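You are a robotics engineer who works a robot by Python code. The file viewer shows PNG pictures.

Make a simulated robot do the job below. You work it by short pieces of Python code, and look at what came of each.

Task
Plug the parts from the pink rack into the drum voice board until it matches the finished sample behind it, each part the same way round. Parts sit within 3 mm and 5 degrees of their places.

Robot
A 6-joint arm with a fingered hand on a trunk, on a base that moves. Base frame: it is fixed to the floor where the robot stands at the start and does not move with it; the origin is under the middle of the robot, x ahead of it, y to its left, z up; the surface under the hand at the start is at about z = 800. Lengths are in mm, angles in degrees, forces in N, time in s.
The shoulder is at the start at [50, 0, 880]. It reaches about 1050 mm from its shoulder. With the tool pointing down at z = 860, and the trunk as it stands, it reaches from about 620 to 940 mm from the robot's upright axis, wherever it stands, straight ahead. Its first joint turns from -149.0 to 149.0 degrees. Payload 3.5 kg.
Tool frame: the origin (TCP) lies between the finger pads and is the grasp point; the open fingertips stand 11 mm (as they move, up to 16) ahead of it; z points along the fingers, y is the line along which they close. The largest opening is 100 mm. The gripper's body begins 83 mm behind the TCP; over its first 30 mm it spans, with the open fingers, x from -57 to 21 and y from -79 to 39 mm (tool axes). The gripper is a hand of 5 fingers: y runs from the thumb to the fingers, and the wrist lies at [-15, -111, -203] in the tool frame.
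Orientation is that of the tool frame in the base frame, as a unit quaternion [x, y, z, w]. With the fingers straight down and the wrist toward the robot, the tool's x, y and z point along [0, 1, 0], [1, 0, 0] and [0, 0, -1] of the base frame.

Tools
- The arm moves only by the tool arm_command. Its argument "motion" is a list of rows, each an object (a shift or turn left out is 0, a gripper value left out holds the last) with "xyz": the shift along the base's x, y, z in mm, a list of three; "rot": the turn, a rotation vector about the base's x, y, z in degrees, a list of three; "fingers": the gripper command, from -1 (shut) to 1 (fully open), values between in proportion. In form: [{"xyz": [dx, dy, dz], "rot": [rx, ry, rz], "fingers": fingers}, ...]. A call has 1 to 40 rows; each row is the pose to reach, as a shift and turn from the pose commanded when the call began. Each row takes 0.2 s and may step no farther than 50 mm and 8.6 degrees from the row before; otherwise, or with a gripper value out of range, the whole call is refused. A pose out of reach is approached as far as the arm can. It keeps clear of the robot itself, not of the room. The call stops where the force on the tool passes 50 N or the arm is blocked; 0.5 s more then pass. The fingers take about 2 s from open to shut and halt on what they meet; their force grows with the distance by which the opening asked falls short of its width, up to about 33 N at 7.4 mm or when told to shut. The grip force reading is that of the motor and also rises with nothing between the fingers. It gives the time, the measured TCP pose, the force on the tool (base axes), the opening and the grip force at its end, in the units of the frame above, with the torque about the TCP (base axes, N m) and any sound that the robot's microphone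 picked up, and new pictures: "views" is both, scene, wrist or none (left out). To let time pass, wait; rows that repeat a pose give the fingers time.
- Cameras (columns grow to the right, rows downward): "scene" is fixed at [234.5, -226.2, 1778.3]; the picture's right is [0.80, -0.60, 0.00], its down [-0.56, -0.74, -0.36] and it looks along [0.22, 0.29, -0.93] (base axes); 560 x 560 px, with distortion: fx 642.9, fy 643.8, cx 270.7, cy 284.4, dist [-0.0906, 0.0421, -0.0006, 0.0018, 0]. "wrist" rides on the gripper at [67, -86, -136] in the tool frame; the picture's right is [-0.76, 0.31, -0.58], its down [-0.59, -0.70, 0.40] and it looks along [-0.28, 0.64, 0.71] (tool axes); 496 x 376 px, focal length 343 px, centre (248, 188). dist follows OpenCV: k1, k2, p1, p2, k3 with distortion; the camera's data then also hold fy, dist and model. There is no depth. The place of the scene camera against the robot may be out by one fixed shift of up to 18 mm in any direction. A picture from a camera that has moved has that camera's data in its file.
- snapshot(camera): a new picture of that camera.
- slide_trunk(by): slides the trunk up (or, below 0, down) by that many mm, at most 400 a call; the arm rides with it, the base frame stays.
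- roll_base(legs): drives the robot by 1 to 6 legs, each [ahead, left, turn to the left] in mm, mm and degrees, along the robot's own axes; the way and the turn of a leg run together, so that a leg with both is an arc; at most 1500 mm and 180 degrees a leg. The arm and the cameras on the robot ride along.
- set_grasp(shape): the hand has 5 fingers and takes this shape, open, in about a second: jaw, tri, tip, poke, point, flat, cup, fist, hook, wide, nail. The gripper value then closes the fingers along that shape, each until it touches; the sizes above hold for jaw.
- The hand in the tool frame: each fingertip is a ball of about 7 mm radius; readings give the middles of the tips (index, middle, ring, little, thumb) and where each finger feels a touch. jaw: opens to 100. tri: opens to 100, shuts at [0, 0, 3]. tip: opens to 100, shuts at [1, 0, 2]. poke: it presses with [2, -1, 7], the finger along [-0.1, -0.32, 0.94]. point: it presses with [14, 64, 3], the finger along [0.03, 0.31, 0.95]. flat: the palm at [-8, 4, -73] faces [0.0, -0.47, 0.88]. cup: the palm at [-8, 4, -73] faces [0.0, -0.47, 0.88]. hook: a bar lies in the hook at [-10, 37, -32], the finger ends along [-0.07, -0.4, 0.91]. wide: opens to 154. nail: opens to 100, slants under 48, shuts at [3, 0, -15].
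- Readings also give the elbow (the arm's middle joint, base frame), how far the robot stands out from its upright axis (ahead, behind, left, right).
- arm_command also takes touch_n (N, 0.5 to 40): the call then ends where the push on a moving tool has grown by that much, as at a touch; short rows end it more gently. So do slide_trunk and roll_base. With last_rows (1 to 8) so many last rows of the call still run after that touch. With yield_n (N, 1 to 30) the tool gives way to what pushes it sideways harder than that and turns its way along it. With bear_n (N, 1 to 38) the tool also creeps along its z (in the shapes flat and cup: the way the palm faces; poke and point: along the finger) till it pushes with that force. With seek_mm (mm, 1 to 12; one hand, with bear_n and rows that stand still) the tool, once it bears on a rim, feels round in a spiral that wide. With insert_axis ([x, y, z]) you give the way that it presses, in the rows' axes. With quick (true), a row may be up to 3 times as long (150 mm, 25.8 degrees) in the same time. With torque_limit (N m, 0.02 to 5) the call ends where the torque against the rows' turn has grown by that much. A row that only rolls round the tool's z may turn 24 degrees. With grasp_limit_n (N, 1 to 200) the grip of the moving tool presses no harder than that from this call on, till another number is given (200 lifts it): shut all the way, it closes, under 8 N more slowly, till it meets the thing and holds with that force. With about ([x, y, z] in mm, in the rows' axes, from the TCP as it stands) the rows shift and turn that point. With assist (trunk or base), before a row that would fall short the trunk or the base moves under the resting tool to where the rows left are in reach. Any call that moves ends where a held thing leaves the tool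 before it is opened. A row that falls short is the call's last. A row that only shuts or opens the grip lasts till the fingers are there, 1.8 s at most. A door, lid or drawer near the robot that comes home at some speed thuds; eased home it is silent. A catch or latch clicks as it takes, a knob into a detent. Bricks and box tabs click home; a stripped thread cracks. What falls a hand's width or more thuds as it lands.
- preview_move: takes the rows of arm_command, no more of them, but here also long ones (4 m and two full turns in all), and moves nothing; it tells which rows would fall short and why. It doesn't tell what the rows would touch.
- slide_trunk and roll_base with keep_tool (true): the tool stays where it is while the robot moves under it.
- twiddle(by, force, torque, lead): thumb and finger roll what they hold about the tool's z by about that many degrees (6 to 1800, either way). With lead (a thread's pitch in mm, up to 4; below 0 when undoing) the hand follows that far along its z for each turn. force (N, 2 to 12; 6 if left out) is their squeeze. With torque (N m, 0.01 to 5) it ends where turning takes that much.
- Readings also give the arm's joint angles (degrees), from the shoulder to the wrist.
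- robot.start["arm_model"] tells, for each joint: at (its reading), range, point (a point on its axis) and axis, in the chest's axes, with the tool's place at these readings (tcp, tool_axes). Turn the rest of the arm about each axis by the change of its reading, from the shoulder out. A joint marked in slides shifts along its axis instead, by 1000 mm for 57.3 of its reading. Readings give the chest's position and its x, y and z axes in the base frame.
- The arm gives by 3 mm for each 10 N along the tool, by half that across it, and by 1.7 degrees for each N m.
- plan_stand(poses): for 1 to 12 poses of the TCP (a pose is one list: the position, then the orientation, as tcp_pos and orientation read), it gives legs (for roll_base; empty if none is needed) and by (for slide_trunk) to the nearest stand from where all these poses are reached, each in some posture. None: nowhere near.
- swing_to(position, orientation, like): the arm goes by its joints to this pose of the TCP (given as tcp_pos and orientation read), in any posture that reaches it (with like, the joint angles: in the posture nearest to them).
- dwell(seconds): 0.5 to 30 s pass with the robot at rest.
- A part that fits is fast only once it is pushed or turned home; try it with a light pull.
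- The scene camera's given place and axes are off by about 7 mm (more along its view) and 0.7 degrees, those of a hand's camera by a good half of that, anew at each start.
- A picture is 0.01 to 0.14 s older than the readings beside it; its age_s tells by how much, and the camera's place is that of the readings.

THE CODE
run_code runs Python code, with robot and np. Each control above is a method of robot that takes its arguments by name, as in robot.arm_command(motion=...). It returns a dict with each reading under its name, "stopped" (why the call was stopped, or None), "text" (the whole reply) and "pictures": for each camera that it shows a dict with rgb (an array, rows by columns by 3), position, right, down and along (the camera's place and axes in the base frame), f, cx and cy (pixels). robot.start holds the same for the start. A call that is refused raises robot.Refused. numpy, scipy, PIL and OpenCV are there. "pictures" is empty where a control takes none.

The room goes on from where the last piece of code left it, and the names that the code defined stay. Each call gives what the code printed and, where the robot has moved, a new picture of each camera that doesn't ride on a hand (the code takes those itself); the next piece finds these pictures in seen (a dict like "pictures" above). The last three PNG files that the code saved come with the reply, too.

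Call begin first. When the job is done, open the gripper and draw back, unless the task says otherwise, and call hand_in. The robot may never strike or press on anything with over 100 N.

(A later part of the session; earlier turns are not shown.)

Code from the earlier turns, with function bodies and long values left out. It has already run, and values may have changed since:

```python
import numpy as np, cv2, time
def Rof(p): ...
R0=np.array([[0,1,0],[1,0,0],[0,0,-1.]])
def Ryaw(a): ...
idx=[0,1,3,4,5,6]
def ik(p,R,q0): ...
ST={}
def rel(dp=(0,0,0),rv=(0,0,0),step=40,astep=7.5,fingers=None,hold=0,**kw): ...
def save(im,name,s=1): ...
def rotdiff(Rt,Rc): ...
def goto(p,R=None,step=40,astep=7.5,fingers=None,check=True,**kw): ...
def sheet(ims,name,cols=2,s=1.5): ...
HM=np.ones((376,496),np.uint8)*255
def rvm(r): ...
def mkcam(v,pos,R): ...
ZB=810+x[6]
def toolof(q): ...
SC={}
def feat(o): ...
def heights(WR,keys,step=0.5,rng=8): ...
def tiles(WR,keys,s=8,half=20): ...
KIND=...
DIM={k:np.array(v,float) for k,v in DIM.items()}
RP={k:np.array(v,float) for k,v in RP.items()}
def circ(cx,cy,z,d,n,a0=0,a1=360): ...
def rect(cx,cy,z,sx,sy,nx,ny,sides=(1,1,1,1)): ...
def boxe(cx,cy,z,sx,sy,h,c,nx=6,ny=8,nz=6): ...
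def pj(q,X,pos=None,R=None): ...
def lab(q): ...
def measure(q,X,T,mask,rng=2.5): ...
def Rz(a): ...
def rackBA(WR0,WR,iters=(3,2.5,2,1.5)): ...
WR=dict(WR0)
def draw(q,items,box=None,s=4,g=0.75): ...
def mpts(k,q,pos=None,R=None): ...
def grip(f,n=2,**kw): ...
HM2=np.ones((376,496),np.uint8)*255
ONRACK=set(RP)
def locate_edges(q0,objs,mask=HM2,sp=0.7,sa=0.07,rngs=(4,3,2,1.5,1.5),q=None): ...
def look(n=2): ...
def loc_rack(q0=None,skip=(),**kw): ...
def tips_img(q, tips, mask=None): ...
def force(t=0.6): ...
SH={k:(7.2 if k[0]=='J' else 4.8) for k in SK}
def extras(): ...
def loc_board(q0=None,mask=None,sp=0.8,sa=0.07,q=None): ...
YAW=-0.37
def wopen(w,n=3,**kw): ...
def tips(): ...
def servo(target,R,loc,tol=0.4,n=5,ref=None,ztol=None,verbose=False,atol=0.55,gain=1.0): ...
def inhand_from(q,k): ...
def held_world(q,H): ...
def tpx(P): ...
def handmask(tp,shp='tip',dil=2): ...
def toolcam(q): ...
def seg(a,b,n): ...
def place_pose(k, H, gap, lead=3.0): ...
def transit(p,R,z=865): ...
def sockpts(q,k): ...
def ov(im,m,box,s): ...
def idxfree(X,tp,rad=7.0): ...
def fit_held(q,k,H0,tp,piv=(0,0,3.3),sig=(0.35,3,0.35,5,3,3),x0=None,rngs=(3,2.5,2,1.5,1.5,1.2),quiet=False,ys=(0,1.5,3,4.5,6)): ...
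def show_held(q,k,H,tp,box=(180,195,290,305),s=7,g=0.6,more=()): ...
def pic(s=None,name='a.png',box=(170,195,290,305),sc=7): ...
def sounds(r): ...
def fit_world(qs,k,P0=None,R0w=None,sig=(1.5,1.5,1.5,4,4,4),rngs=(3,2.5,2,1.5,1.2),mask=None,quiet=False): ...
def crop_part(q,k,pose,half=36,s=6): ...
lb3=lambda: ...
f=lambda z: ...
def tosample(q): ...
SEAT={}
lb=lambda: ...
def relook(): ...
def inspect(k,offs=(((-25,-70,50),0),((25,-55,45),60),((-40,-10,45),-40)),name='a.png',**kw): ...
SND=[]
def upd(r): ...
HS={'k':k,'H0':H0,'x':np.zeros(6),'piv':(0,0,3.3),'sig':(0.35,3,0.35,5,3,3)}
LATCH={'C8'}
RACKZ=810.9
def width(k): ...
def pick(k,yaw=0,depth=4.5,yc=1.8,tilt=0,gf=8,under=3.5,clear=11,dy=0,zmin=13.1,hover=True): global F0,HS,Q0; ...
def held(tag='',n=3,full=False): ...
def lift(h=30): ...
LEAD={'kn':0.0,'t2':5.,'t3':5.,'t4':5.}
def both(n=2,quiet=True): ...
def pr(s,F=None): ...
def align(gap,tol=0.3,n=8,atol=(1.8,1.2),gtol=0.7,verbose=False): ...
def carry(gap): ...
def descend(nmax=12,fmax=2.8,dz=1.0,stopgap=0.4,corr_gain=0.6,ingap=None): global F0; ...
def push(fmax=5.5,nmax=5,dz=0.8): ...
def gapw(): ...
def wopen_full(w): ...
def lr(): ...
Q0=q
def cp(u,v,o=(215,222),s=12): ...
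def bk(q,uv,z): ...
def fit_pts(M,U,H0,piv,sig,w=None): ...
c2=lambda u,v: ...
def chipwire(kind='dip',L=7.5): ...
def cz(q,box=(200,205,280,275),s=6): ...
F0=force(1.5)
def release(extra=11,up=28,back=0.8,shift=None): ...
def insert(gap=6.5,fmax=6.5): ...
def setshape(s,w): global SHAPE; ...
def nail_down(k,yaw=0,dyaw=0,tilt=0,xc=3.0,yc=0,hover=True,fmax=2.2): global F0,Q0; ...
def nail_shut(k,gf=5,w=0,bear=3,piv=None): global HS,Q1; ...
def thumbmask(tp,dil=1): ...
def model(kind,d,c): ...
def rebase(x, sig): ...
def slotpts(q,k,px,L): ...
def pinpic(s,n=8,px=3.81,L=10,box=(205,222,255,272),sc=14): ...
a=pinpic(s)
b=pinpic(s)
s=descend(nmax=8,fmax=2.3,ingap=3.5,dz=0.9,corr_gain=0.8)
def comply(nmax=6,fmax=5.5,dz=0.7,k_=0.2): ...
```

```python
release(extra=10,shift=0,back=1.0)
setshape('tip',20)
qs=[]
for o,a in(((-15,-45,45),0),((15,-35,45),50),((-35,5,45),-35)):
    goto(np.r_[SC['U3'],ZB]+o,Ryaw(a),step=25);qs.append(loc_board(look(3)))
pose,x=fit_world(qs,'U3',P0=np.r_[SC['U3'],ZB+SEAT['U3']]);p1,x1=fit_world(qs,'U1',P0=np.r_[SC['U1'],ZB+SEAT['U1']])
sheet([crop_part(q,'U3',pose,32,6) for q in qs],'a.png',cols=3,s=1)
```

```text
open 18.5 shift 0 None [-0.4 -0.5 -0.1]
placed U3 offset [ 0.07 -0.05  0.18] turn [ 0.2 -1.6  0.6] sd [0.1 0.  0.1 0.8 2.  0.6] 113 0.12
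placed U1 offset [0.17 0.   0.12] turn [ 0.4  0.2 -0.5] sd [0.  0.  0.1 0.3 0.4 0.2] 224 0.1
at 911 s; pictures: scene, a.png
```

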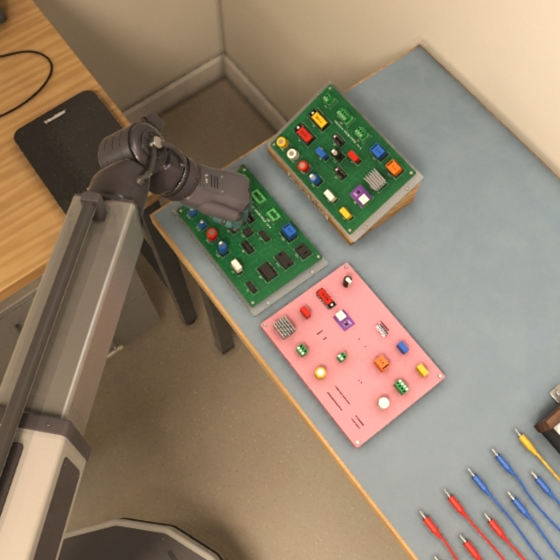

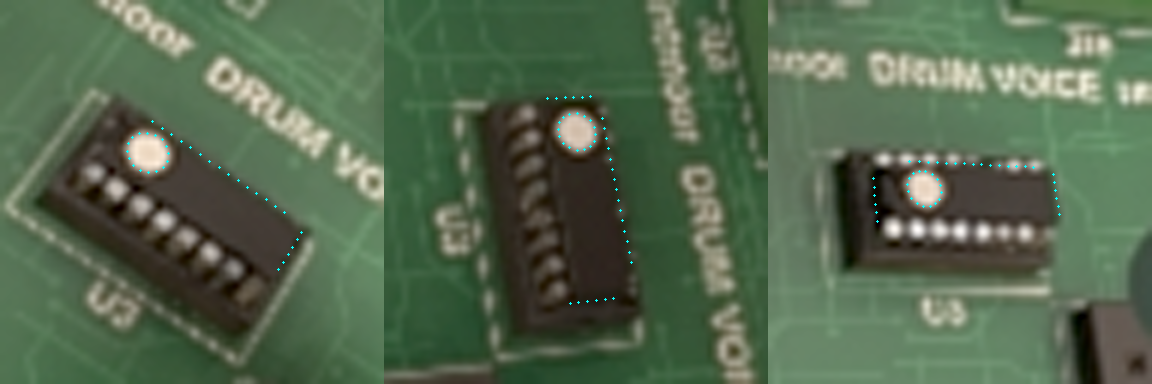

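```python
RC0=np.array([492.0,-91.5,RACKZ])
def rackmodel(z):
    # z: half sizes (+x,-x,+y,-y), screw half spans x,y, screw z, screw d
    E=[seg((z[0],-125,0),(z[0],125,0),22),seg((-z[1],-125,0),(-z[1],125,0),22),seg((-90,z[2],0),(90,z[2],0),16),seg((-90,-z[3],0),(90,-z[3],0),16)]
    E+=[circ(i*z[4]+z[8],j*z[5]+z[9],z[6],z[7],10) for i in(-1,1) for j in(-1,1)]
    R=Rz(YAW);side=np.concatenate([np.full(len(e[0]),min(i,4)) for i,e in enumerate(E)])
    return np.vstack([e[0] for e in E])@R.T+RC0,np.vstack([e[1] for e in E])@R.T,side
def rackvis(q,side):
    c=q['position']-RC0;ok=np.array([c[0]<80,c[0]>-80,c[1]<110,c[1]>-110,True]);return ok[side]
zr=np.array([87.,87,118,118,81.5,112,1.2,5.5,0,0])
for rng in(6,5,4,3,2,1.5,1.5):
    Hs=np.eye(10)*1e-2;g=np.zeros(10);rr=[]
    for i,q in WR.items():
        X,T,side=rackmodel(zr);fr=((X-q['position'])@q['along']>50);m,n,w=measure(q,X,T,HM,rng);w=w*rackvis(q,side)*fr
        f=lambda z:((pj(q,rackmodel(z)[0])-m)*n).sum(1)
        r=f(zr);J=np.array([(f(zr+1e-3*e)-r)/1e-3 for e in np.eye(10)]).T;ww=w/(1+(r/(0.3*rng))**2);Hs+=J.T@(J*ww[:,None]);g+=J.T@(ww*r);rr+=list(abs(r[w>0]))
    zr=zr-np.linalg.solve(Hs,g)
print(zr,np.median(rr),len(rr))
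def locate_edges(q0,objs,mask=HM2,sp=0.7,sa=0.07,rngs=(4,3,2,1.5,1.5),q=None):
    q=q or q0;R0_=Rof(q0);x=np.r_[q['position']-q0['position'],rotdiff(Rof(q),R0_)];lab(q0);sig=np.array([sp]*3+[sa]*3)
    for rng in rngs:
        q=mkcam(q0,q0['position']+x[:3],rvm(x[3:])@R0_)
        P=[mpts(k,q,*o) for k,o in objs.items() if ((o[0]-q['position'])@q['along'])>60]
        Xr,Tr,side=rackmodel(zr);ok=rackvis(q,side)&((Xr-q['position'])@q['along']>60);P.append((Xr[ok],Tr[ok]))
        X=np.vstack([p[0] for p in P]);T=np.vstack([p[1] for p in P]);m,n,w=measure(q,X,T,mask,rng)
        f=lambda z:((pj(q,X,q0['position']+z[:3],rvm(z[3:])@R0_)-m)*n).sum(1)
        r=f(x);J=np.array([(f(x+1e-3*e)-r)/1e-3 for e in np.eye(6)]).T;ww=w/(1+(r/(0.3*rng))**2)/0.6**2
        H=J.T@(J*ww[:,None])+np.diag(1/sig**2);x=x-np.linalg.solve(H,J.T@(ww*r)+x/sig**2)
    q=mkcam(q0,q0['position']+x[:3],rvm(x[3:])@R0_);q['info']=dict(d=x.round(2),n=int((w>0).sum()),med=round(float(np.median(abs(r[w>0]))),2) if (w>0).any() else None,sd=np.sqrt(np.diag(np.linalg.inv(H)))[:3].round(2))
    return q
a=pick('J15',depth=5,clear=10,yc=2);print(Q0['info']);b=lift();sheet([a,b],'a.png',s=0.8)
```

```text
[ 87.85  88.11 118.81 119.02  81.9  112.97  -0.21   6.07  -0.09  -0.05] 0.0860168883377884 710
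err [0.38 0.1  0.2 ] H0 [ 0.4   1.62 -0.15] F [-0.6 -0.2 -1.2]
grip 10.5 8.6 [  0.6  10.9   3.    1.3 -11.2   1.7] [ 1.  -0.2 -1.2]
held J15 x [-0.05 -0.29  0.11  0.28  0.91  0.26] sd [0.13 0.2  0.3  0.76 0.49 0.59] n 64 med 0.18 score 38.9
{'d': array([-0.67, -0.11, -0.5 , -0.02,  0.03,  0.1 ]), 'n': 363, 'med': 0.23, 'sd': array([0.11, 0.19, 0.25])}
lift [ 0.4 -0.4 -1. ] lift [ 1.1 -1.5 -1.5] lift [ 0.1 -0.9 -0.5] 9.1 2.8 [  1.4  12.4   2.9  -1.  -12.1   3.8]
held J15 x [-0.03 -0.38  0.22 -0.91 -1.96  0.15] sd [0.13 0.2  0.3  0.7  0.56 0.47] n 63 med 0.2 score 40.3
at 930 s; pictures: scene, a.png
```

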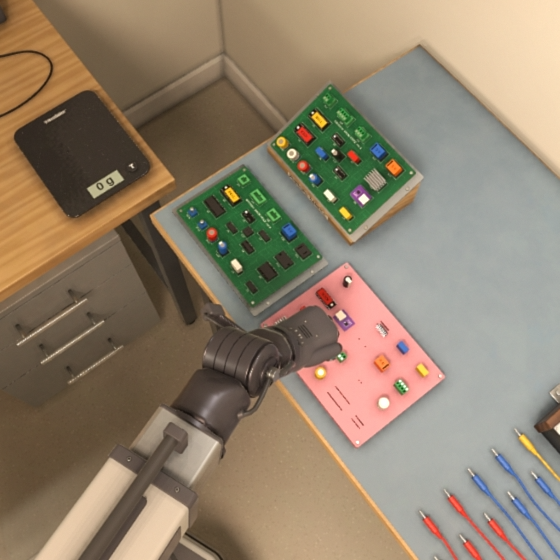

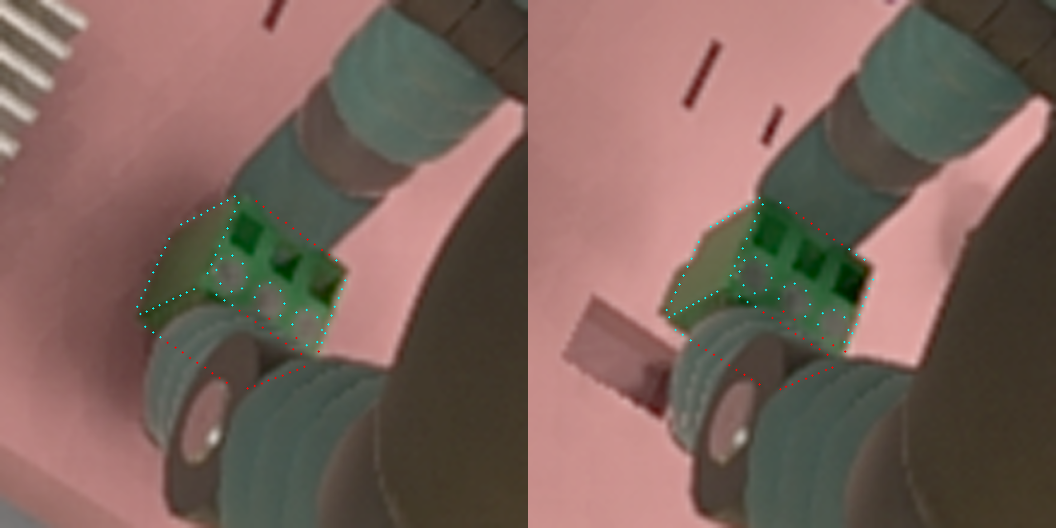

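```python
r=wopen(4.5,5,grasp_limit_n=8);upd(robot.dwell(seconds=1.5));print(ST['r']['gripper_force'],ST['r']['gripper_width']);held(full=True)
for kk in('t2','t3','t4'): LEAD[kk]=6.0
ok=insert(gap=8.5)
```

```text
7.8 6.4
held J15 x [ 0.44 -0.95  0.12  7.78  4.45 -0.12] sd [0.14 0.22 0.3  1.18 0.55 0.58] n 51 med 0.22 score 34.3
e [0.4 0.6] gap 12.1 ang [ 0.8 -2.1  0.4] x [ 0.5 -0.5  0.3 -1.9 -0.5 -0.2] 
e [ 0.4 -0.5] gap 9.6 ang [-1.3 -0.3 -0.3] x [ 0.2 -1.2 -0.1  3.2 -0.1 -1.2] 
e [1.5 0.2] gap 7.9 ang [-2.4 -5.  -0.9] x [ 0.5 -0.5  0.3 -1.5 -1.2 -0.5] F [-0.4  0.9  0.2]
e [1.1 0.4] gap 6.9 ang [-2.5 -4.4 -0.9] x [ 0.5 -0.6  0.3 -0.9 -1.3 -0.5] F [0.  1.8 0.4]
e [ 0.4 -0.6] gap 6.3 ang [-2.3 -4.2 -0.9] x [ 0.5 -0.6  0.3 -0.6 -1.1 -0.5] F [ 0.2 -0.2  0.3]
e [-1.9  1.4] gap 5.0 ang [0.9 0.2 0.2] x [ 0.7 -1.1  0.2  3.9  2.  -1.5] F [-0.4  0.7 -0.1]
e [ 0.4 -0.1] gap 4.1 ang [ 0.1 -4.6  0.1] x [ 0.4 -0.5  0.2 -1.   1.3 -1.4] F [-0.2  1.4  1. ]
e [ 1. -0.] gap 2.9 ang [ 0.  -5.7 -1.1] x [ 0.3 -0.6  0.  -2.1  1.2 -0.2] F [-0.2  2.   0.1]
e [ 0.8 -0.2] gap 2.7 ang [ 0.6 -6.  -0.9] x [ 0.3 -0.5  0.  -2.4  1.8 -0.4] F [-0.2  1.3  0.9]
e [-1.2  0.8] gap 1.2 ang [-0.1 -0.9  0.4] x [ 0.6 -0.8  0.3  2.7  1.1 -1.8] F [ 0.7 -0.5  1.7]
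e [-1.2  1. ] gap 0.4 ang [ 2.3 -0.8 -0.3] x [ 0.8 -0.8  0.3  2.9  3.5 -1.1] F [1.  0.9 0.9]
e [-1.1  0.8] gap 0.1 ang [ 0.8 -0.1 -0.6] x [ 0.8 -0.8  0.4  3.5  2.  -0.8] F [0.2 0.4 1.5]
***  969.3 heard: snap
e [0.6 0.3] gap -0.6 ang [ 1.6 -0.8 -0.4] x [ 0.3  0.4  0.1  2.8  2.8 -0.9] F [ 1.7 -0.2  2.1]
SNAPPED
at 970 s; pictures: scene, a.png
```

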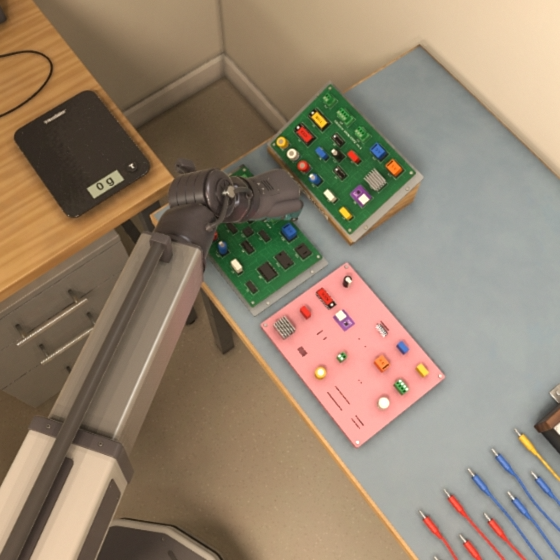

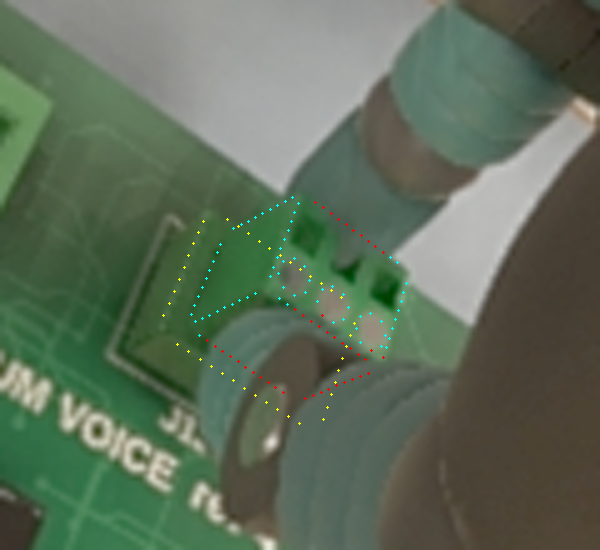

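```python
release()
_model4=model;TH=[2.7,3.6,2.6]
def model(kind,d,c):
    X,T=_model4(kind,d,c)
    if kind in('t2','t3','t4'):
        n=int(kind[1]);E=sum([rect(TH[0],(i-(n-1)/2)*5.08,0,TH[1],TH[2],2,2) for i in range(n)],[])
        X=np.vstack([X]+[e[0] for e in E]);T=np.vstack([T]+[e[1] for e in E])
    return X,T
pose,x,T=inspect('J15',offs=(((-20,-50,52),0),((0,-40,52),50)),name='b.png')
ENDS=set()
def width(k): return DIM[KIND[k]][1 if k in ENDS else 0]
def pick(k,yaw=0,depth=4.5,yc=1.8,tilt=0,gf=8,under=5,clear=11,dy=0,zmin=13.1,hover=True,z=865):
    global F0,HS,Q0
    w=width(k);Rg=Rz(yaw+YAW)@rvm([0,-tilt,0])@R0
    top=RP[k][:3].copy();zt=max(top[2]-depth+3,RACKZ+zmin)
    tgt=np.r_[top[:2],zt]-Rz(yaw+YAW)@np.array([yc,0.5+dy,0])
    hz=top[2]+17
    if hover: transit(np.r_[tgt[:2],hz],Rg,z)
    if abs(gapw()-(w+clear))>2.5: wopen_full(w+clear)
    q=servo(np.r_[tgt[:2],hz],Rg,loc_rack,tol=0.8,ztol=1.5,n=3);F0=force(1)
    r=rel((0,0,zt+1.5-toolof(q)[0][2]),step=5,touch_n=3)
    if r['stopped']: rel((0,0,3));raise RuntimeError('touched on the way down')
    q=servo(tgt,Rg,loc_rack,tol=0.45,ztol=0.6,n=5,atol=0.8);Q0=q;H0=inhand_from(q,k);print('err',q['err'],'H0',H0[0],'F',force()-F0)
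    r=wopen(max(w-under,0),6,grasp_limit_n=gf);r=upd(robot.dwell(seconds=1.5));print('grip',r['gripper_width'],r['gripper_force'],tips().ravel(),np.array(r['wrist_force'])-F0)
    HS={'k':k,'H0':H0,'x':np.zeros(6),'piv':(0,H0[0][1],3.0),'sig':(0.35,3,0.35,5,3,3)}
    if KIND[k]=='kn': HS['sig']=(0.7,3,0.35,5,3,0.01)
    if KIND[k]=='el': HS['sig']=(0.7,3,0.35,5,3,6)
    return held('grasped')
ENDS.add('C6')
transit([550,-110,870],Ryaw(-20));
a=pick('C6',yaw=-90,depth=4.5,clear=9,yc=1.8);b=lift();sheet([a,b],'a.png',s=0.8)
```

```text
open 23.8 shift 1.5 None [ 1.2 -0.5  0.1]
placed J15 offset [ 0.09  0.14 -0.27] turn [-0.7 -1.  -0.1] sd [0.1 0.  0.1 0.4 0.4 0.4] 257 0.26
err [0.23 0.44 0.09] H0 [ 0.27  2.24 -0.22] F [1.2 0.7 0.3]
grip 20.5 8.2 [  0.9  14.4   3.7  -0.1 -12.4   2.3] [1.6 0.4 0.5]
held C6 x [ 0.02  0.76  0.    2.19 -1.07  1.28] sd [0.14 0.25 0.31 1.27 0.46 0.57] n 44 med 0.11 score 35.5
lift [1.7 0.3 0.5] lift [ 1.1  0.9 -0.5] lift [0.7 0.4 0.7] 20.5 7.7 [  0.9  14.4   3.7   0.6 -12.2   2.5]
held C6 x [ 0.17  0.6   0.1   3.16 -0.68  2.88] sd [0.14 0.31 0.31 1.62 0.42 0.57] n 43 med 0.08 score 35.6
at 1006 s; pictures: scene, b.png, a.png
```

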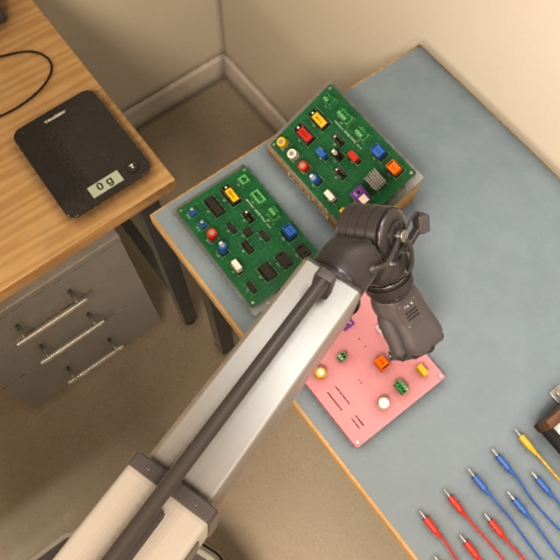

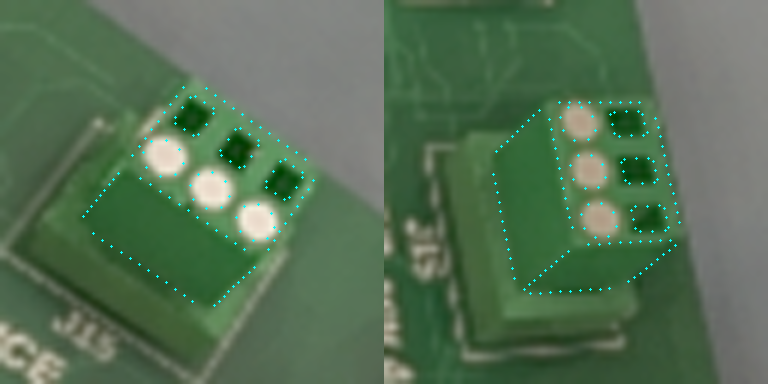

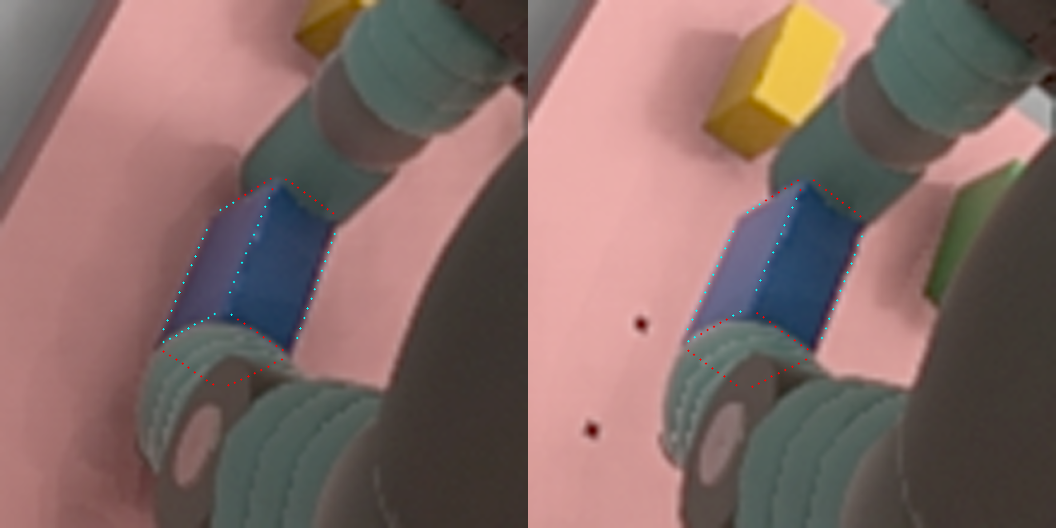

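```python
HS['H0']=(HS['H0'][0],HS['H0'][1]@Rz(180));HS['H']=(HS['H'][0],HS['H'][1]@Rz(180))
goto([520,-100,875],Ryaw(-40),step=25);goto([490,30,875],Ryaw(40),step=25)
ok=insert(gap=6.5)
```

```text
e [-0.3 -0.2] gap 9.6 ang [0.1 0.8 0.6] x [-0.2  0.5 -0.1  4.   3.4  2. ] 
e [0.2 0. ] gap 6.1 ang [0.4 0.4 0.3] x [-0.  -0.2 -0.1  0.9  3.8  1.3] 
e [ 0.  -0.4] gap 5.7 ang [-0.1  0.5  0.3] x [-0.  -0.  -0.   1.4  3.8  1.3] F [-1.9  0.2  1. ]
e [-0.1  0.6] gap 4.4 ang [0.3 0.5 0.5] x [-0.  -0.2 -0.1  0.9  3.8  1.1] F [-1.6  1.2  0.3]
e [0.4 0.1] gap 3.4 ang [0.2 0.5 0.3] x [-0.  -0.   0.   1.1  3.7  1.2] F [-0.1  0.8  0.6]
e [ 0.  -0.5] gap 2.8 ang [-0.3  1.3  1.7] x [ 0.2 -0.3 -0.1  1.5  4.5 -0.1] F [-0.8  0.5  0.5]
e [-0.2 -0.1] gap 1.4 ang [-1.2  3.2  1.4] x [ 0.3 -0.   0.1  2.5  6.5  0.2] F [-1.2  1.   0.5]
e [-0.2  0.1] gap 1.3 ang [-1.4  2.7 -2.4] x [0.4 0.2 0.1 2.8 5.9 4. ] F [-1.6  1.1  1.1]
e [-0.  0.] gap -0.3 ang [1.  3.5 0.4] x [-0.  -0.2 -0.   0.3  6.8  1.2] F [-2.2  1.4  1. ]
***  1035.0 heard: snap
e [-0.1  0.5] gap -0.5 ang [2.2 3.8 1.6] x [-0.1 -0.4 -0.1 -0.9  7.   0.2] F [-1.9  1.1  2.8]
SNAPPED
at 1036 s; pictures: scene, a.png
```

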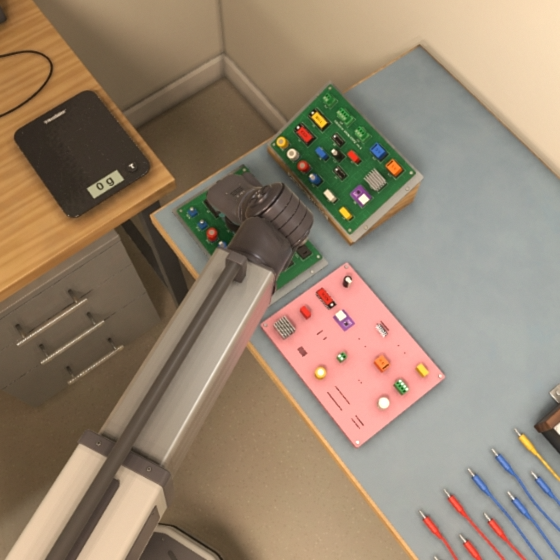

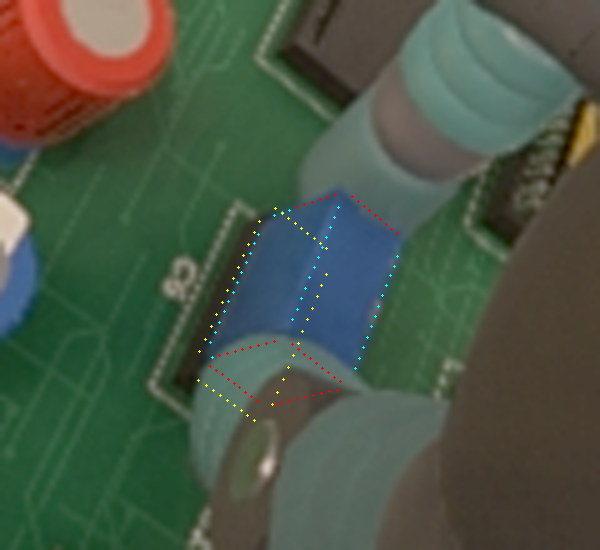

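```python
release()
pose,x,T=inspect('C6',offs=(((15,-40,55),50),((-15,-50,55),0)),name='b.png')
def path_ik(P,R_list,base,cz,q0=None):
    q=np.array([0,80,0,8,0,-50,0.]) if q0 is None else q0;out=[]
    for R in R_list: q,e=ik(np.array(P)-[base[0],base[1],cz],R,q);out.append(q.copy())
    return out
for base in[(-100,-330),(-80,-380),(-120,-380),(-60,-330)]:
    print('base',base)
    for nm,P in[('C17',(557,-2,828)),('C17up',(557,-2,862)),('U2',(514,-2,805)),('M5',(513,-47,805)),('K11',(514,-137,824)),('J14',(514,-182,824)),('J14up',(514,-182,858))]:
        qs_=path_ik(P,[Ryaw(a) for a in range(0,181,20)],base,1212);print(' ',nm,qs_[0][idx].round(0),qs_[-1][idx].round(1),end=';')
    print()
    for nm,P in[('U2',(468,239,812)),('M5',(468,91,812)),('J14',(536,208,830)),('J14up',(536,208,870))]:
        qs_=path_ik(P,[Ryaw(0),rvm([15,0,0])@rvm([0,-5,0])@R0],base,1212);print(' ',nm,qs_[0][idx].round(1),qs_[1][idx].round(1),end=';')
    print()
    qs_=path_ik((549,-95,821),[Ryaw(0),Ryaw(45),Ryaw(90)]+[rvm([0,a,0])@Ryaw(90) for a in(20,45,20,-10,-40)],base,1212);print('  right',qs_[4][idx].round(1),qs_[-1][idx].round(1))
```

```text
open 29.8 shift 1.3 None [-0.2 -0.1  0.6]
placed C6 offset [ 0.01 -0.12  0.55] turn [-0.3  1.5 -0.1] sd [0.1 0.  0.2 0.5 0.4 0.5] 149 0.23
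base (-100, -330)
  C17 [-32.  73.   8. -28. -44.  48.] [ -25.5   77.2   19.2   16.1 -110.6 -153.3];  C17up [-32.  76.   7. -26. -47.  46.] [ -25.5   79.5   18.8   16.3 -112.9 -152.6];  U2 [-35.  70.   6. -31. -42.  53.] [ -26.9   74.9   17.4   16.7 -108.  -152.6];  M5 [-31.  69.   5. -29. -39.  48.] [ -23.8   74.5   16.3   14.9 -108.5 -155.8];  K11 [-21.  69.   2. -22. -36.  35.] [ -17.1   75.3   14.3   10.9 -110.7 -162.3];  J14 [-16.  69.   2. -18. -34.  28.] [ -13.6   75.1   13.7    8.7 -111.  -166. ];  J14up [-16.  72.   1. -16. -37.  26.] [ -13.6   77.7   13.2    8.9 -113.7 -165.5];
  U2 [-53.7  74.   13.4 -36.  -55.8  69.6] [-52.4  71.1  11.1 -39.7 -40.2  82. ];  M5 [-45.   71.1   7.3 -34.6 -48.5  63.1] [-42.5  67.6   5.2 -36.2 -31.8  73.3];  J14 [-47.8  75.8  14.2 -33.5 -53.9  62.6] [-46.   73.1  11.9 -34.3 -38.2  72.5];  J14up [-47.8  78.9  13.7 -32.3 -56.5  60.6] [-46.   76.4  11.3 -32.1 -40.9  69.7];
  right [  -9.3   71.3   18.6   45.1 -104.7  -66.6] [ -14.5   65.5    3.7   57.7  -32.5 -130.8]
base (-80, -380)
  C17 [-37.  73.   8. -30. -46.  53.] [ -29.4   77.3   19.5   18.2 -109.6 -149.5];  C17up [-37.  76.   8. -29. -49.  51.] [ -29.4   79.6   19.1   18.5 -111.8 -148.7];  U2 [-40.  70.   7. -33. -45.  59.] [ -31.    75.1   17.8   18.9 -107.  -148.7];  M5 [-36.  69.   5. -32. -42.  55.] [ -28.    74.6   16.5   17.2 -107.4 -151.7];  K11 [-28.  69.   2. -27. -39.  44.] [ -21.5   75.3   14.2   13.5 -109.8 -157.9];  J14 [-23.  68.   1. -24. -36.  38.] [ -18.    75.    13.3   11.4 -110.2 -161.5];  J14up [-23.  72.   1. -22. -39.  36.] [ -18.    77.6   12.9   11.6 -112.8 -160.9];
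  U2 [-57.4  74.6  15.1 -36.6 -58.4  72.6] [-56.4  71.9  12.7 -41.1 -43.3  85.6];  M5 [-49.7  71.8   8.5 -35.8 -51.7  67.4] [-47.8  68.4   6.3 -39.3 -35.4  79.4];  J14 [-51.6  76.3  15.6 -34.5 -56.4  66. ] [-50.1  73.7  13.2 -36.6 -40.9  77. ];  J14up [-51.6  79.2  15.1 -33.5 -58.9  64. ] [-50.2  76.8  12.6 -34.6 -43.5  74.3];
  right [ -13.3   71.1   18.1   47.  -101.8  -64.1] [ -20.7   65.3    3.5   55.2  -27.7 -124.8]
base (-120, -380)
  C17 [-35.  74.  10. -29. -46.  50.] [ -28.    77.8   21.5   17.6 -110.5 -150.6];  C17up [-35.  77.  10. -28. -49.  48.] [ -28.    80.    21.1   17.8 -112.6 -149.9];  U2 [-38.  71.   9. -31. -45.  55.] [ -29.5   75.7   19.7   18.1 -108.  -149.9];  M5 [-34.  70.   7. -30. -42.  51.] [ -26.6   75.3   18.5   16.5 -108.5 -152.8];  K11 [-26.  71.   4. -25. -39.  41.] [ -20.4   76.    16.3   12.9 -110.7 -158.9];  J14 [-21.  70.   3. -21. -37.  35.] [ -17.    75.7   15.5   10.9 -111.1 -162.3];  J14up [-21.  73.   3. -20. -40.  33.] [ -17.    78.3   15.    11.1 -113.6 -161.8];
  U2 [-54.8  75.1  16.3 -35.8 -57.2  69.8] [-53.6  72.5  13.9 -39.4 -42.   82.1];  M5 [-46.9  72.5  10.  -34.6 -50.7  64.1] [-44.8  69.3   7.8 -36.4 -34.4  74.6];  J14 [-49.2  76.7  17.  -33.6 -55.5  63.4] [-47.7  74.3  14.7 -34.6 -40.   73.5];  J14up [-49.2  79.6  16.6 -32.6 -57.9  61.5] [-47.7  77.3  14.1 -32.7 -42.6  71. ];
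  right [ -12.7   72.    20.2   46.8 -102.9  -63.9] [ -19.2   66.9    5.4   53.7  -29.8 -123.8]
base (-60, -330)
  C17 [-34.  72.   6. -29. -44.  51.] [ -26.8   76.6   17.2   16.8 -109.7 -152.2];  C17up [-34.  75.   5. -28. -47.  49.] [ -26.8   79.1   16.8   17.  -112.  -151.5];  U2 [-37.  68.   4. -33. -42.  57.] [ -28.4   74.2   15.4   17.4 -107.  -151.5];  M5 [-33.  67.   3. -31. -39.  53.] [ -25.2   73.8   14.3   15.5 -107.4 -154.7];  K11 [-23.  68.   0. -24. -35.  39.] [ -18.1   74.5   12.2   11.5 -109.7 -161.4];  J14 [-18.  67.  -1. -20. -33.  31.] [ -14.4   74.2   11.5    9.2 -110.1 -165.3];  J14up [-18.  71.  -1. -18. -36.  29.] [ -14.4   77.    11.     9.3 -112.8 -164.8];
  U2 [-56.5  73.5  12.2 -36.8 -56.9  72.6] [-55.3  70.5   9.8 -41.7 -41.6  85.9];  M5 [-47.9  70.2   5.8 -36.1 -49.4  66.8] [-45.6  66.4   3.7 -39.7 -32.6  78.9];  J14 [-50.3  75.3  12.8 -34.5 -54.9  65.5] [-48.6  72.4  10.4 -36.5 -39.1  76.4];  J14up [-50.3  78.5  12.2 -33.3 -57.5  63.3] [-48.6  75.8   9.8 -34.3 -41.8  73.4];
  right [  -9.8   70.4   16.5   45.2 -103.7  -67. ] [ -15.7   63.7    1.7   59.8  -30.6 -132.6]
at 1047 s; pictures: scene, b.png
```

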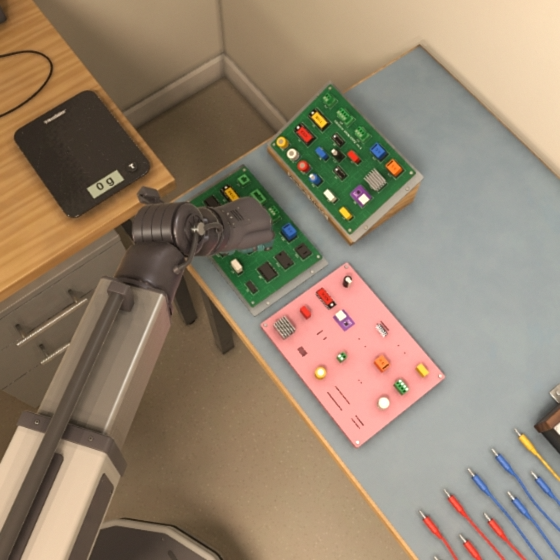

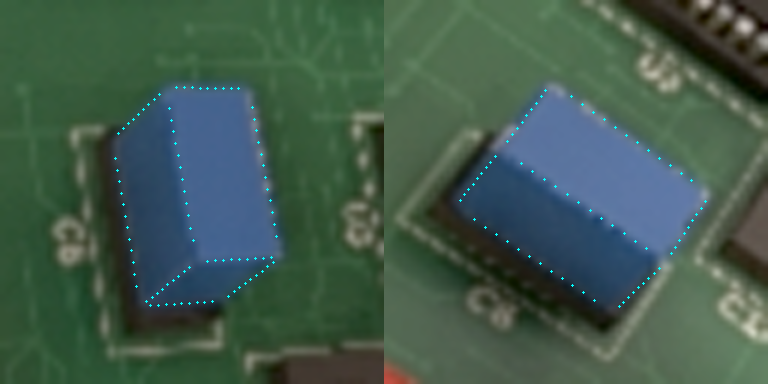

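```python
goto([440,-20,930],Ryaw(0))
r=upd(robot.slide_trunk(by=ST['r']['trunk travel left (down, up)'][1]-1));print(r['trunk travel left (down, up)'],r['robot x, y, heading'])
bx,by,bh=r['robot x, y, heading']
r=upd(robot.roll_base(legs=[[-65-bx,-350-by,0]]));print(r['robot x, y, heading'],r['tcp_pos'],r['stopped'])
goto([500,-60,875],Ryaw(0));q=loc_rack(look(3),sp=3,sa=0.3,rngs=(8,6,4,3,2,1.5));print(q['info'])
goto([480,90,875],Ryaw(0));q=loc_board(look(3),sp=3,sa=0.3);print(q['info'])
```

```text
[-709.0, 1.0] [-204.2, -249.7, -0.2]
[-63.7, -355.4, 0.0] [578.4, -121.4, 966.6] None
{'d': array([-0.63,  0.79, -1.09, -0.12, -0.17,  0.03]), 'n': 399, 'med': 0.16, 'sd': array([0.33, 0.48, 0.3 ])}
{'d': array([-0.24,  0.35,  0.06, -0.1 , -0.02, -0.02]), 'n': 150, 'med': 0.05}
at 1055 s; pictures: scene
```

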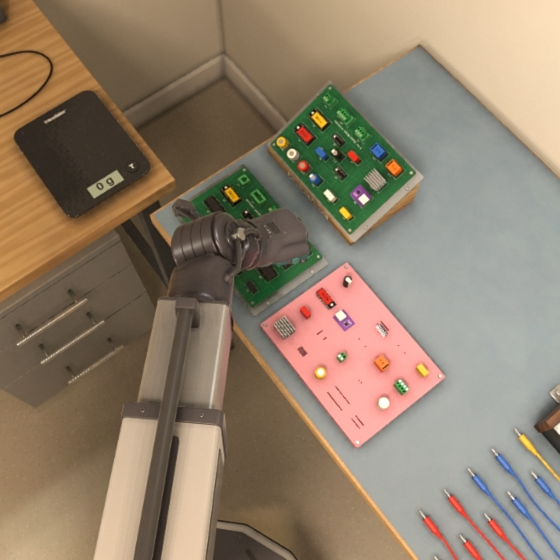

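```python
def turn_to180(P):
    goto([520,-30,870],Ryaw(60),step=30);goto([520,-50,862],Ryaw(120));goto([P[0],P[1],860],Ryaw(179),step=25);print(ST['r']['joint angles'])
def turn_to0():
    goto([ST['p'][0],ST['p'][1],858],None,step=15);goto([510,-60,862],Ryaw(120),step=25);goto([500,0,870],Ryaw(60),step=25);goto([490,60,870],Ryaw(0),step=25)
wopen_full(23);turn_to180(RP['C17'])
a=pick('C17',yaw=180,depth=7,clear=10,yc=1.2,z=855);print(Q0['info']);b=lift(28);sheet([a,b],'a.png',s=0.8)
```

```text
[-28.0, 79.0, 0.0, 17.6, 18.5, -111.6, -149.3]
err [-0.03 -0.09 -0.41] H0 [ 0.42  1.18 -4.41] F [-1.2  0.3  0.6]
grip 11.1 7.5 [  0.9  11.7   3.7   1.1 -12.1   3.2] [-0.1  0.1 -0.6]
held C17 x [-0.03 -0.68  0.01 -2.88  1.34  5.36] sd [0.15 0.22 0.32 0.57 0.47 0.79] n 59 med 0.19 score 50.6
{'d': array([ 0.44, -0.59, -0.49, -0.06,  0.04,  0.03]), 'n': 508, 'med': 0.22, 'sd': array([0.13, 0.2 , 0.15])}
lift [-1.8  1.1 -0.8] lift [-1.3  0.7  0. ] lift [-0.8  0.8 -0.2] 11.8 7.9 [  2.2  11.9   2.9   1.1 -10.9   2.4]
held C17 x [-0.06 -0.35 -0.11 -0.43  1.78  6.89] sd [0.15 0.21 0.32 0.54 0.45 0.83] n 56 med 0.2 score 47.3
at 1082 s; pictures: scene, a.png
```

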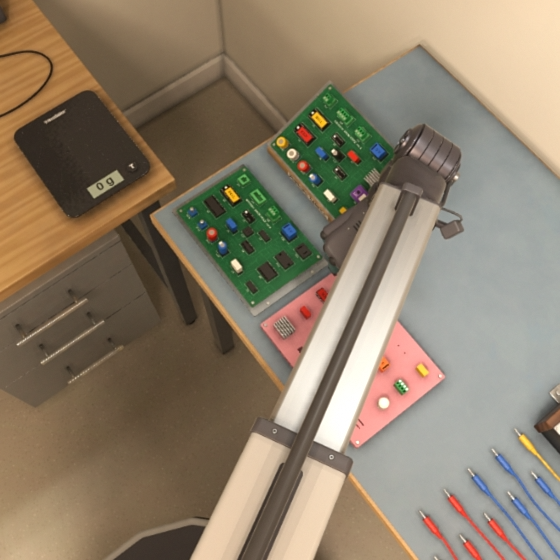

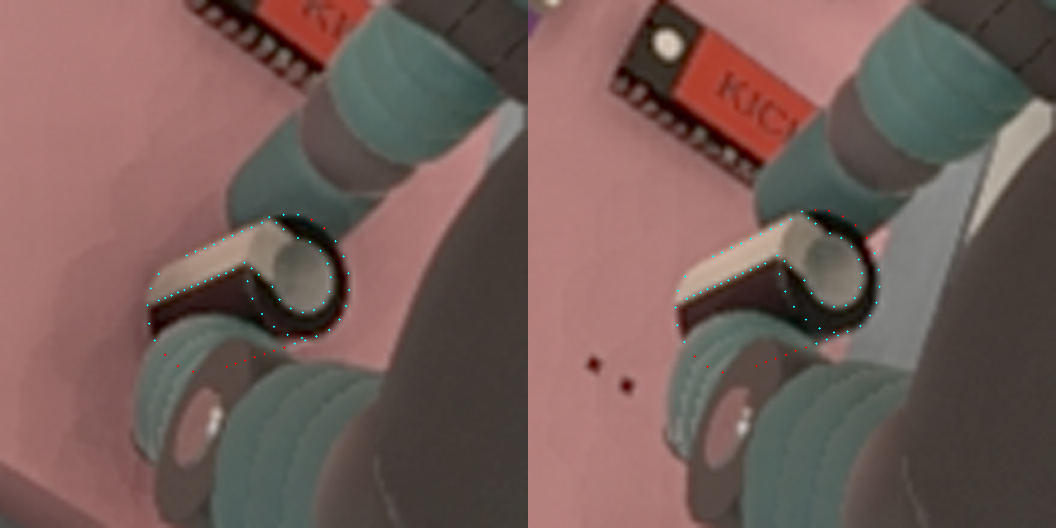

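```python
fit_world([Q0],'C17',P0=RP['C17'][:3],R0w=Rz(180+YAW),sig=(.3,.3,.1,.3,.3,8),mask=thumbmask(np.array([[0,18,3],[0,-18,3.]])))
turn_to0();held()
def insert(gap=6.5,fmax=6):
    n0=len(SND);s=carry(gap);s=descend(ingap=7 if KIND[HS['k']]=='kn' else 3)
    if len(SND)==n0 and s['gap']<2.2: comply(7,fmax,0.8)
    pic(sc=5);ok=any('snap' in l for t,l in SND[n0:])
    if ok: LATCH.add(HS['k'])
    print('SNAPPED' if ok else 'no snap');return ok
ok=insert()
```

```text
placed C17 offset [-0.27 -0.1   0.01] turn [-0.2  0.  -0.6] sd [0.1 0.1 0.1 0.2 0.2 0.7] 69 0.21
held C17 x [ 0.02 -0.18  0.   -0.73  1.27  7.34] sd [0.15 0.22 0.32 0.57 0.45 0.83] n 57 med 0.16 score 47.5
e [0.7 0.4] gap 9.0 ang [ 0.9  0.2 -0.7] x [0.1 0.4 0.1 1.  2.3 6.9] 
e [-0.3 -0.6] gap 6.6 ang [-0.4 -0.8  0. ] x [-0.   0.3 -0.   1.8  2.4  7.2] 
e [-0.5 -0.5] gap 5.2 ang [-0.8 -2.9  0. ] x [ 0.  -0.4  0.  -0.1  1.9  7.3] F [ 0.4 -1.3 -0.5]
e [ 0.4 -0.1] gap 4.4 ang [-0.9 -3.1  0. ] x [ 0.  -0.4  0.  -0.3  1.8  7.3] F [-1.3 -0.3 -1. ]
e [0.2 0.2] gap 3.1 ang [-0.6 -2.7  0.2] x [ 0.  -0.4  0.   0.   2.1  7.1] F [ 0.  -0.9  0. ]
e [ 0.2 -0.2] gap 2.9 ang [-0.7 -2.8 -0.9] x [ 0.1  0.3  0.  -0.1  2.   8.2] F [ 0.1 -0.7 -0.1]
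e [-0.2  0.3] gap 1.6 ang [ 0.6 -1.9 -0.3] x [-0.1  0.1 -0.   0.7  3.3  7.6] F [ 1.4 -1.5 -0.4]
e [-0.2  0.5] gap 1.3 ang [ 0.1 -3.1 -0.8] x [ 0.1 -0.3  0.  -0.4  2.8  8.1] F [ 0.  -0.8 -1. ]
e [0.3 0.2] gap -0.3 ang [ 1.5 -3.5 -0.5] x [-0.   0.  -0.  -0.9  4.2  7.9] F [ 0.6 -1.1  0.9]
***  1122.5 heard: snap
e [0.5 0.3] gap -0.8 ang [0.7 0.8 0.5] x [ 0.1  1.7 -0.1  3.5  3.6  6.8] F [3.  0.2 0.4]
SNAPPED
at 1124 s; pictures: scene, a.png
```

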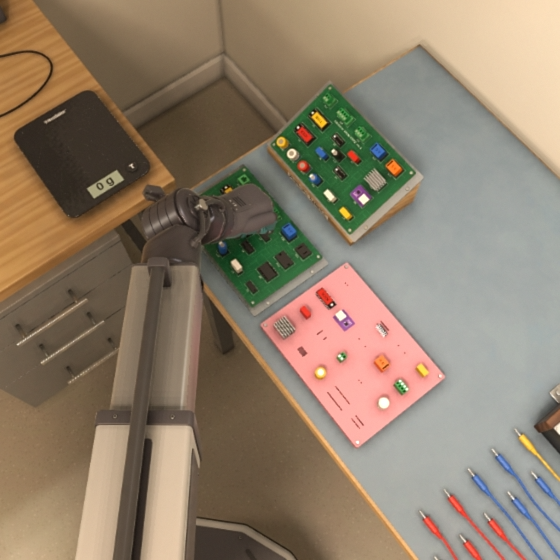

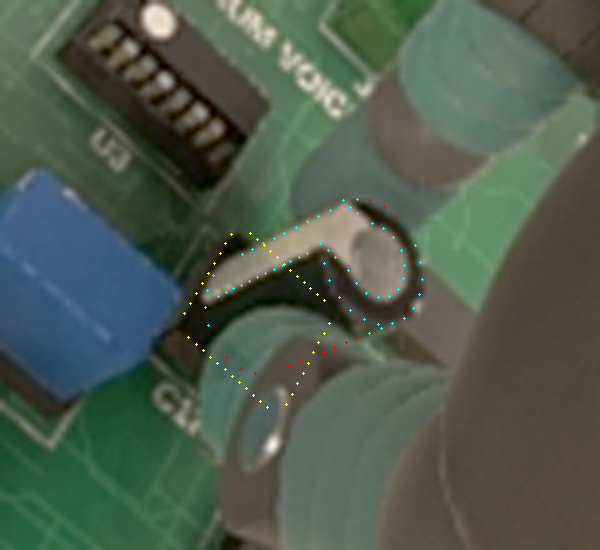

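```python
release()
pose,x,T=inspect('C17',offs=(((-10,-50,58),0),((15,-40,58),50)),name='b.png')
k='U2';RP[k][3]=180+YAW
turn_to180(RP[k]);goto([RP[k][0],RP[k][1]+3,850],Ryaw(180+YAW));setshape('nail',26)
q=nail_down(k,yaw=180,xc=2.0,yc=0.3);print(q['info'])
nail_shut(k);HS['piv']=(0,0.5,-8.3);HS['sig']=(0.6,2,0.5,5,8,3);a=held('shut')
for d in(1.5,1.5,2,3,10,0):
    if d: rel((0,0,d),step=3)
    else: upd(robot.dwell(seconds=2))
    b=held()
print(ST['r']['gripper_force'],ST['r'].get('touch'));ONRACK.discard(k)
sheet([a,b],'a.png',s=0.8)
```

```text
open 22.8 shift 2.6 None [ 0.3 -1.2 -0.5]
placed C17 offset [ 0.01  0.13 -0.01] turn [ 0.3 -0.8 -0.8] sd [0.1 0.1 0.2 0.4 0.7 0.9] 119 0.26
[-29.6, 78.5, 0.0, 15.5, 19.5, -110.8, -147.9]
down [ 0.27 -0.41  0.28] [ 0.5 -0.4  2.7] [[6.0, 19.8, -5.8], None, None, None, None]
{'d': array([ 0.1 , -0.04,  0.07,  0.04,  0.03,  0.04]), 'n': 298, 'med': 0.26, 'sd': array([0.12, 0.18, 0.17])}
9.1 4.8 [  3.7  10.7 -15.    2.8 -12.3 -15.1] [[1.0, 8.8, -8.8], None, None, None, [-0.5, -7.1, -7.8]] [0.9 0.2 3. ]
H0 [ 1.85  0.36 -9.4 ]
held U2 x [ 0.33  0.93 -0.24 -1.16  0.73 -0.91] sd [0.19 0.28 0.4  0.89 0.47 0.37] n 57 med 0.14 score 49.3
held U2 x [ 0.45  0.91 -0.18 -0.92 -0.5  -0.5 ] sd [0.18 0.27 0.39 0.91 0.48 0.37] n 57 med 0.16 score 49.6
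held U2 x [ 0.4   0.9  -0.14 -0.83 -2.95 -0.62] sd [0.17 0.26 0.37 0.9  0.52 0.38] n 57 med 0.15 score 50.8
held U2 x [ 0.49  1.96 -0.09  6.36 -6.24 -2.76] sd [0.17 0.26 0.38 0.75 0.52 0.41] n 59 med 0.13 score 50.1
held U2 x [ 0.68  3.36 -0.06 15.7  -2.15 -3.58] sd [0.19 0.3  0.42 0.96 0.53 0.55] n 49 med 0.33 score 29.8
STOPPED stopped in row 4: the held thing left the tool; the commanded pose is now the measured one
held U2 x [ 0.28  4.55 -0.04  0.18 -7.48 -0.96] sd [0.24 0.4  0.45 4.33 1.49 1.11] n 10 med 0.18 score 6.6
held U2 x [ 0.06  3.39 -0.08  0.01 -4.12  1.01] sd [0.22 0.47 0.46 4.62 1.16 1.22] n 11 med 0.19 score 7.7
4.8 None
at 1169 s; pictures: scene, b.png, a.png
```

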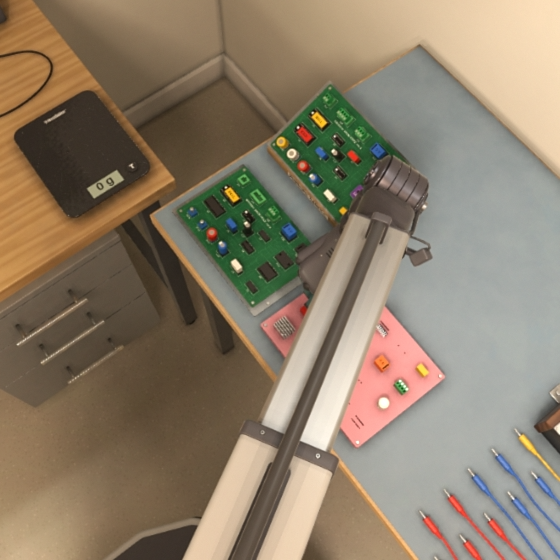

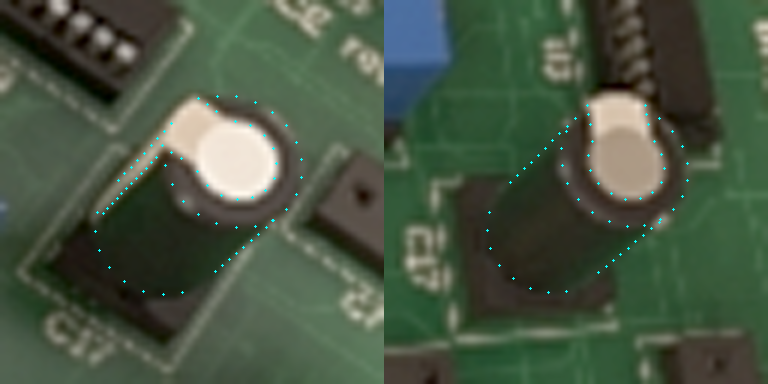

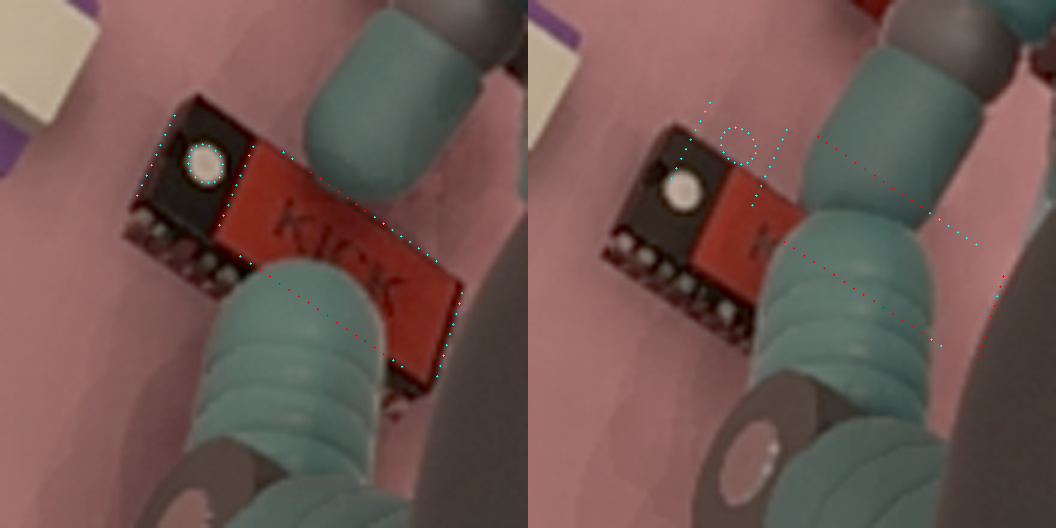

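```python
rel((0,0,8));wopen_full(26);q=lr();print(q['info'])
pose,x=fit_world([q],'U2',P0=RP['U2'][:3],R0w=Rz(180+YAW),sig=(1,1,1,4,4,4),mask=handmask(tips(),'nail',2))
save(draw(q,[(mpts('U2',q)[0],(0,255,255))],(150,195,290,325),5,0.6),'a.png')
```

```text
{'d': array([ 0.14,  0.13, -0.14, -0.03,  0.05, -0.01]), 'n': 321, 'med': 0.22, 'sd': array([0.13, 0.19, 0.2 ])}
placed U2 offset [-0.47 -0.25  0.89] turn [-1.3  1.5  1.1] sd [0.4 0.2 0.6 0.7 0.9 0.4] 61 0.09
at 1172 s; pictures: scene, a.png
```

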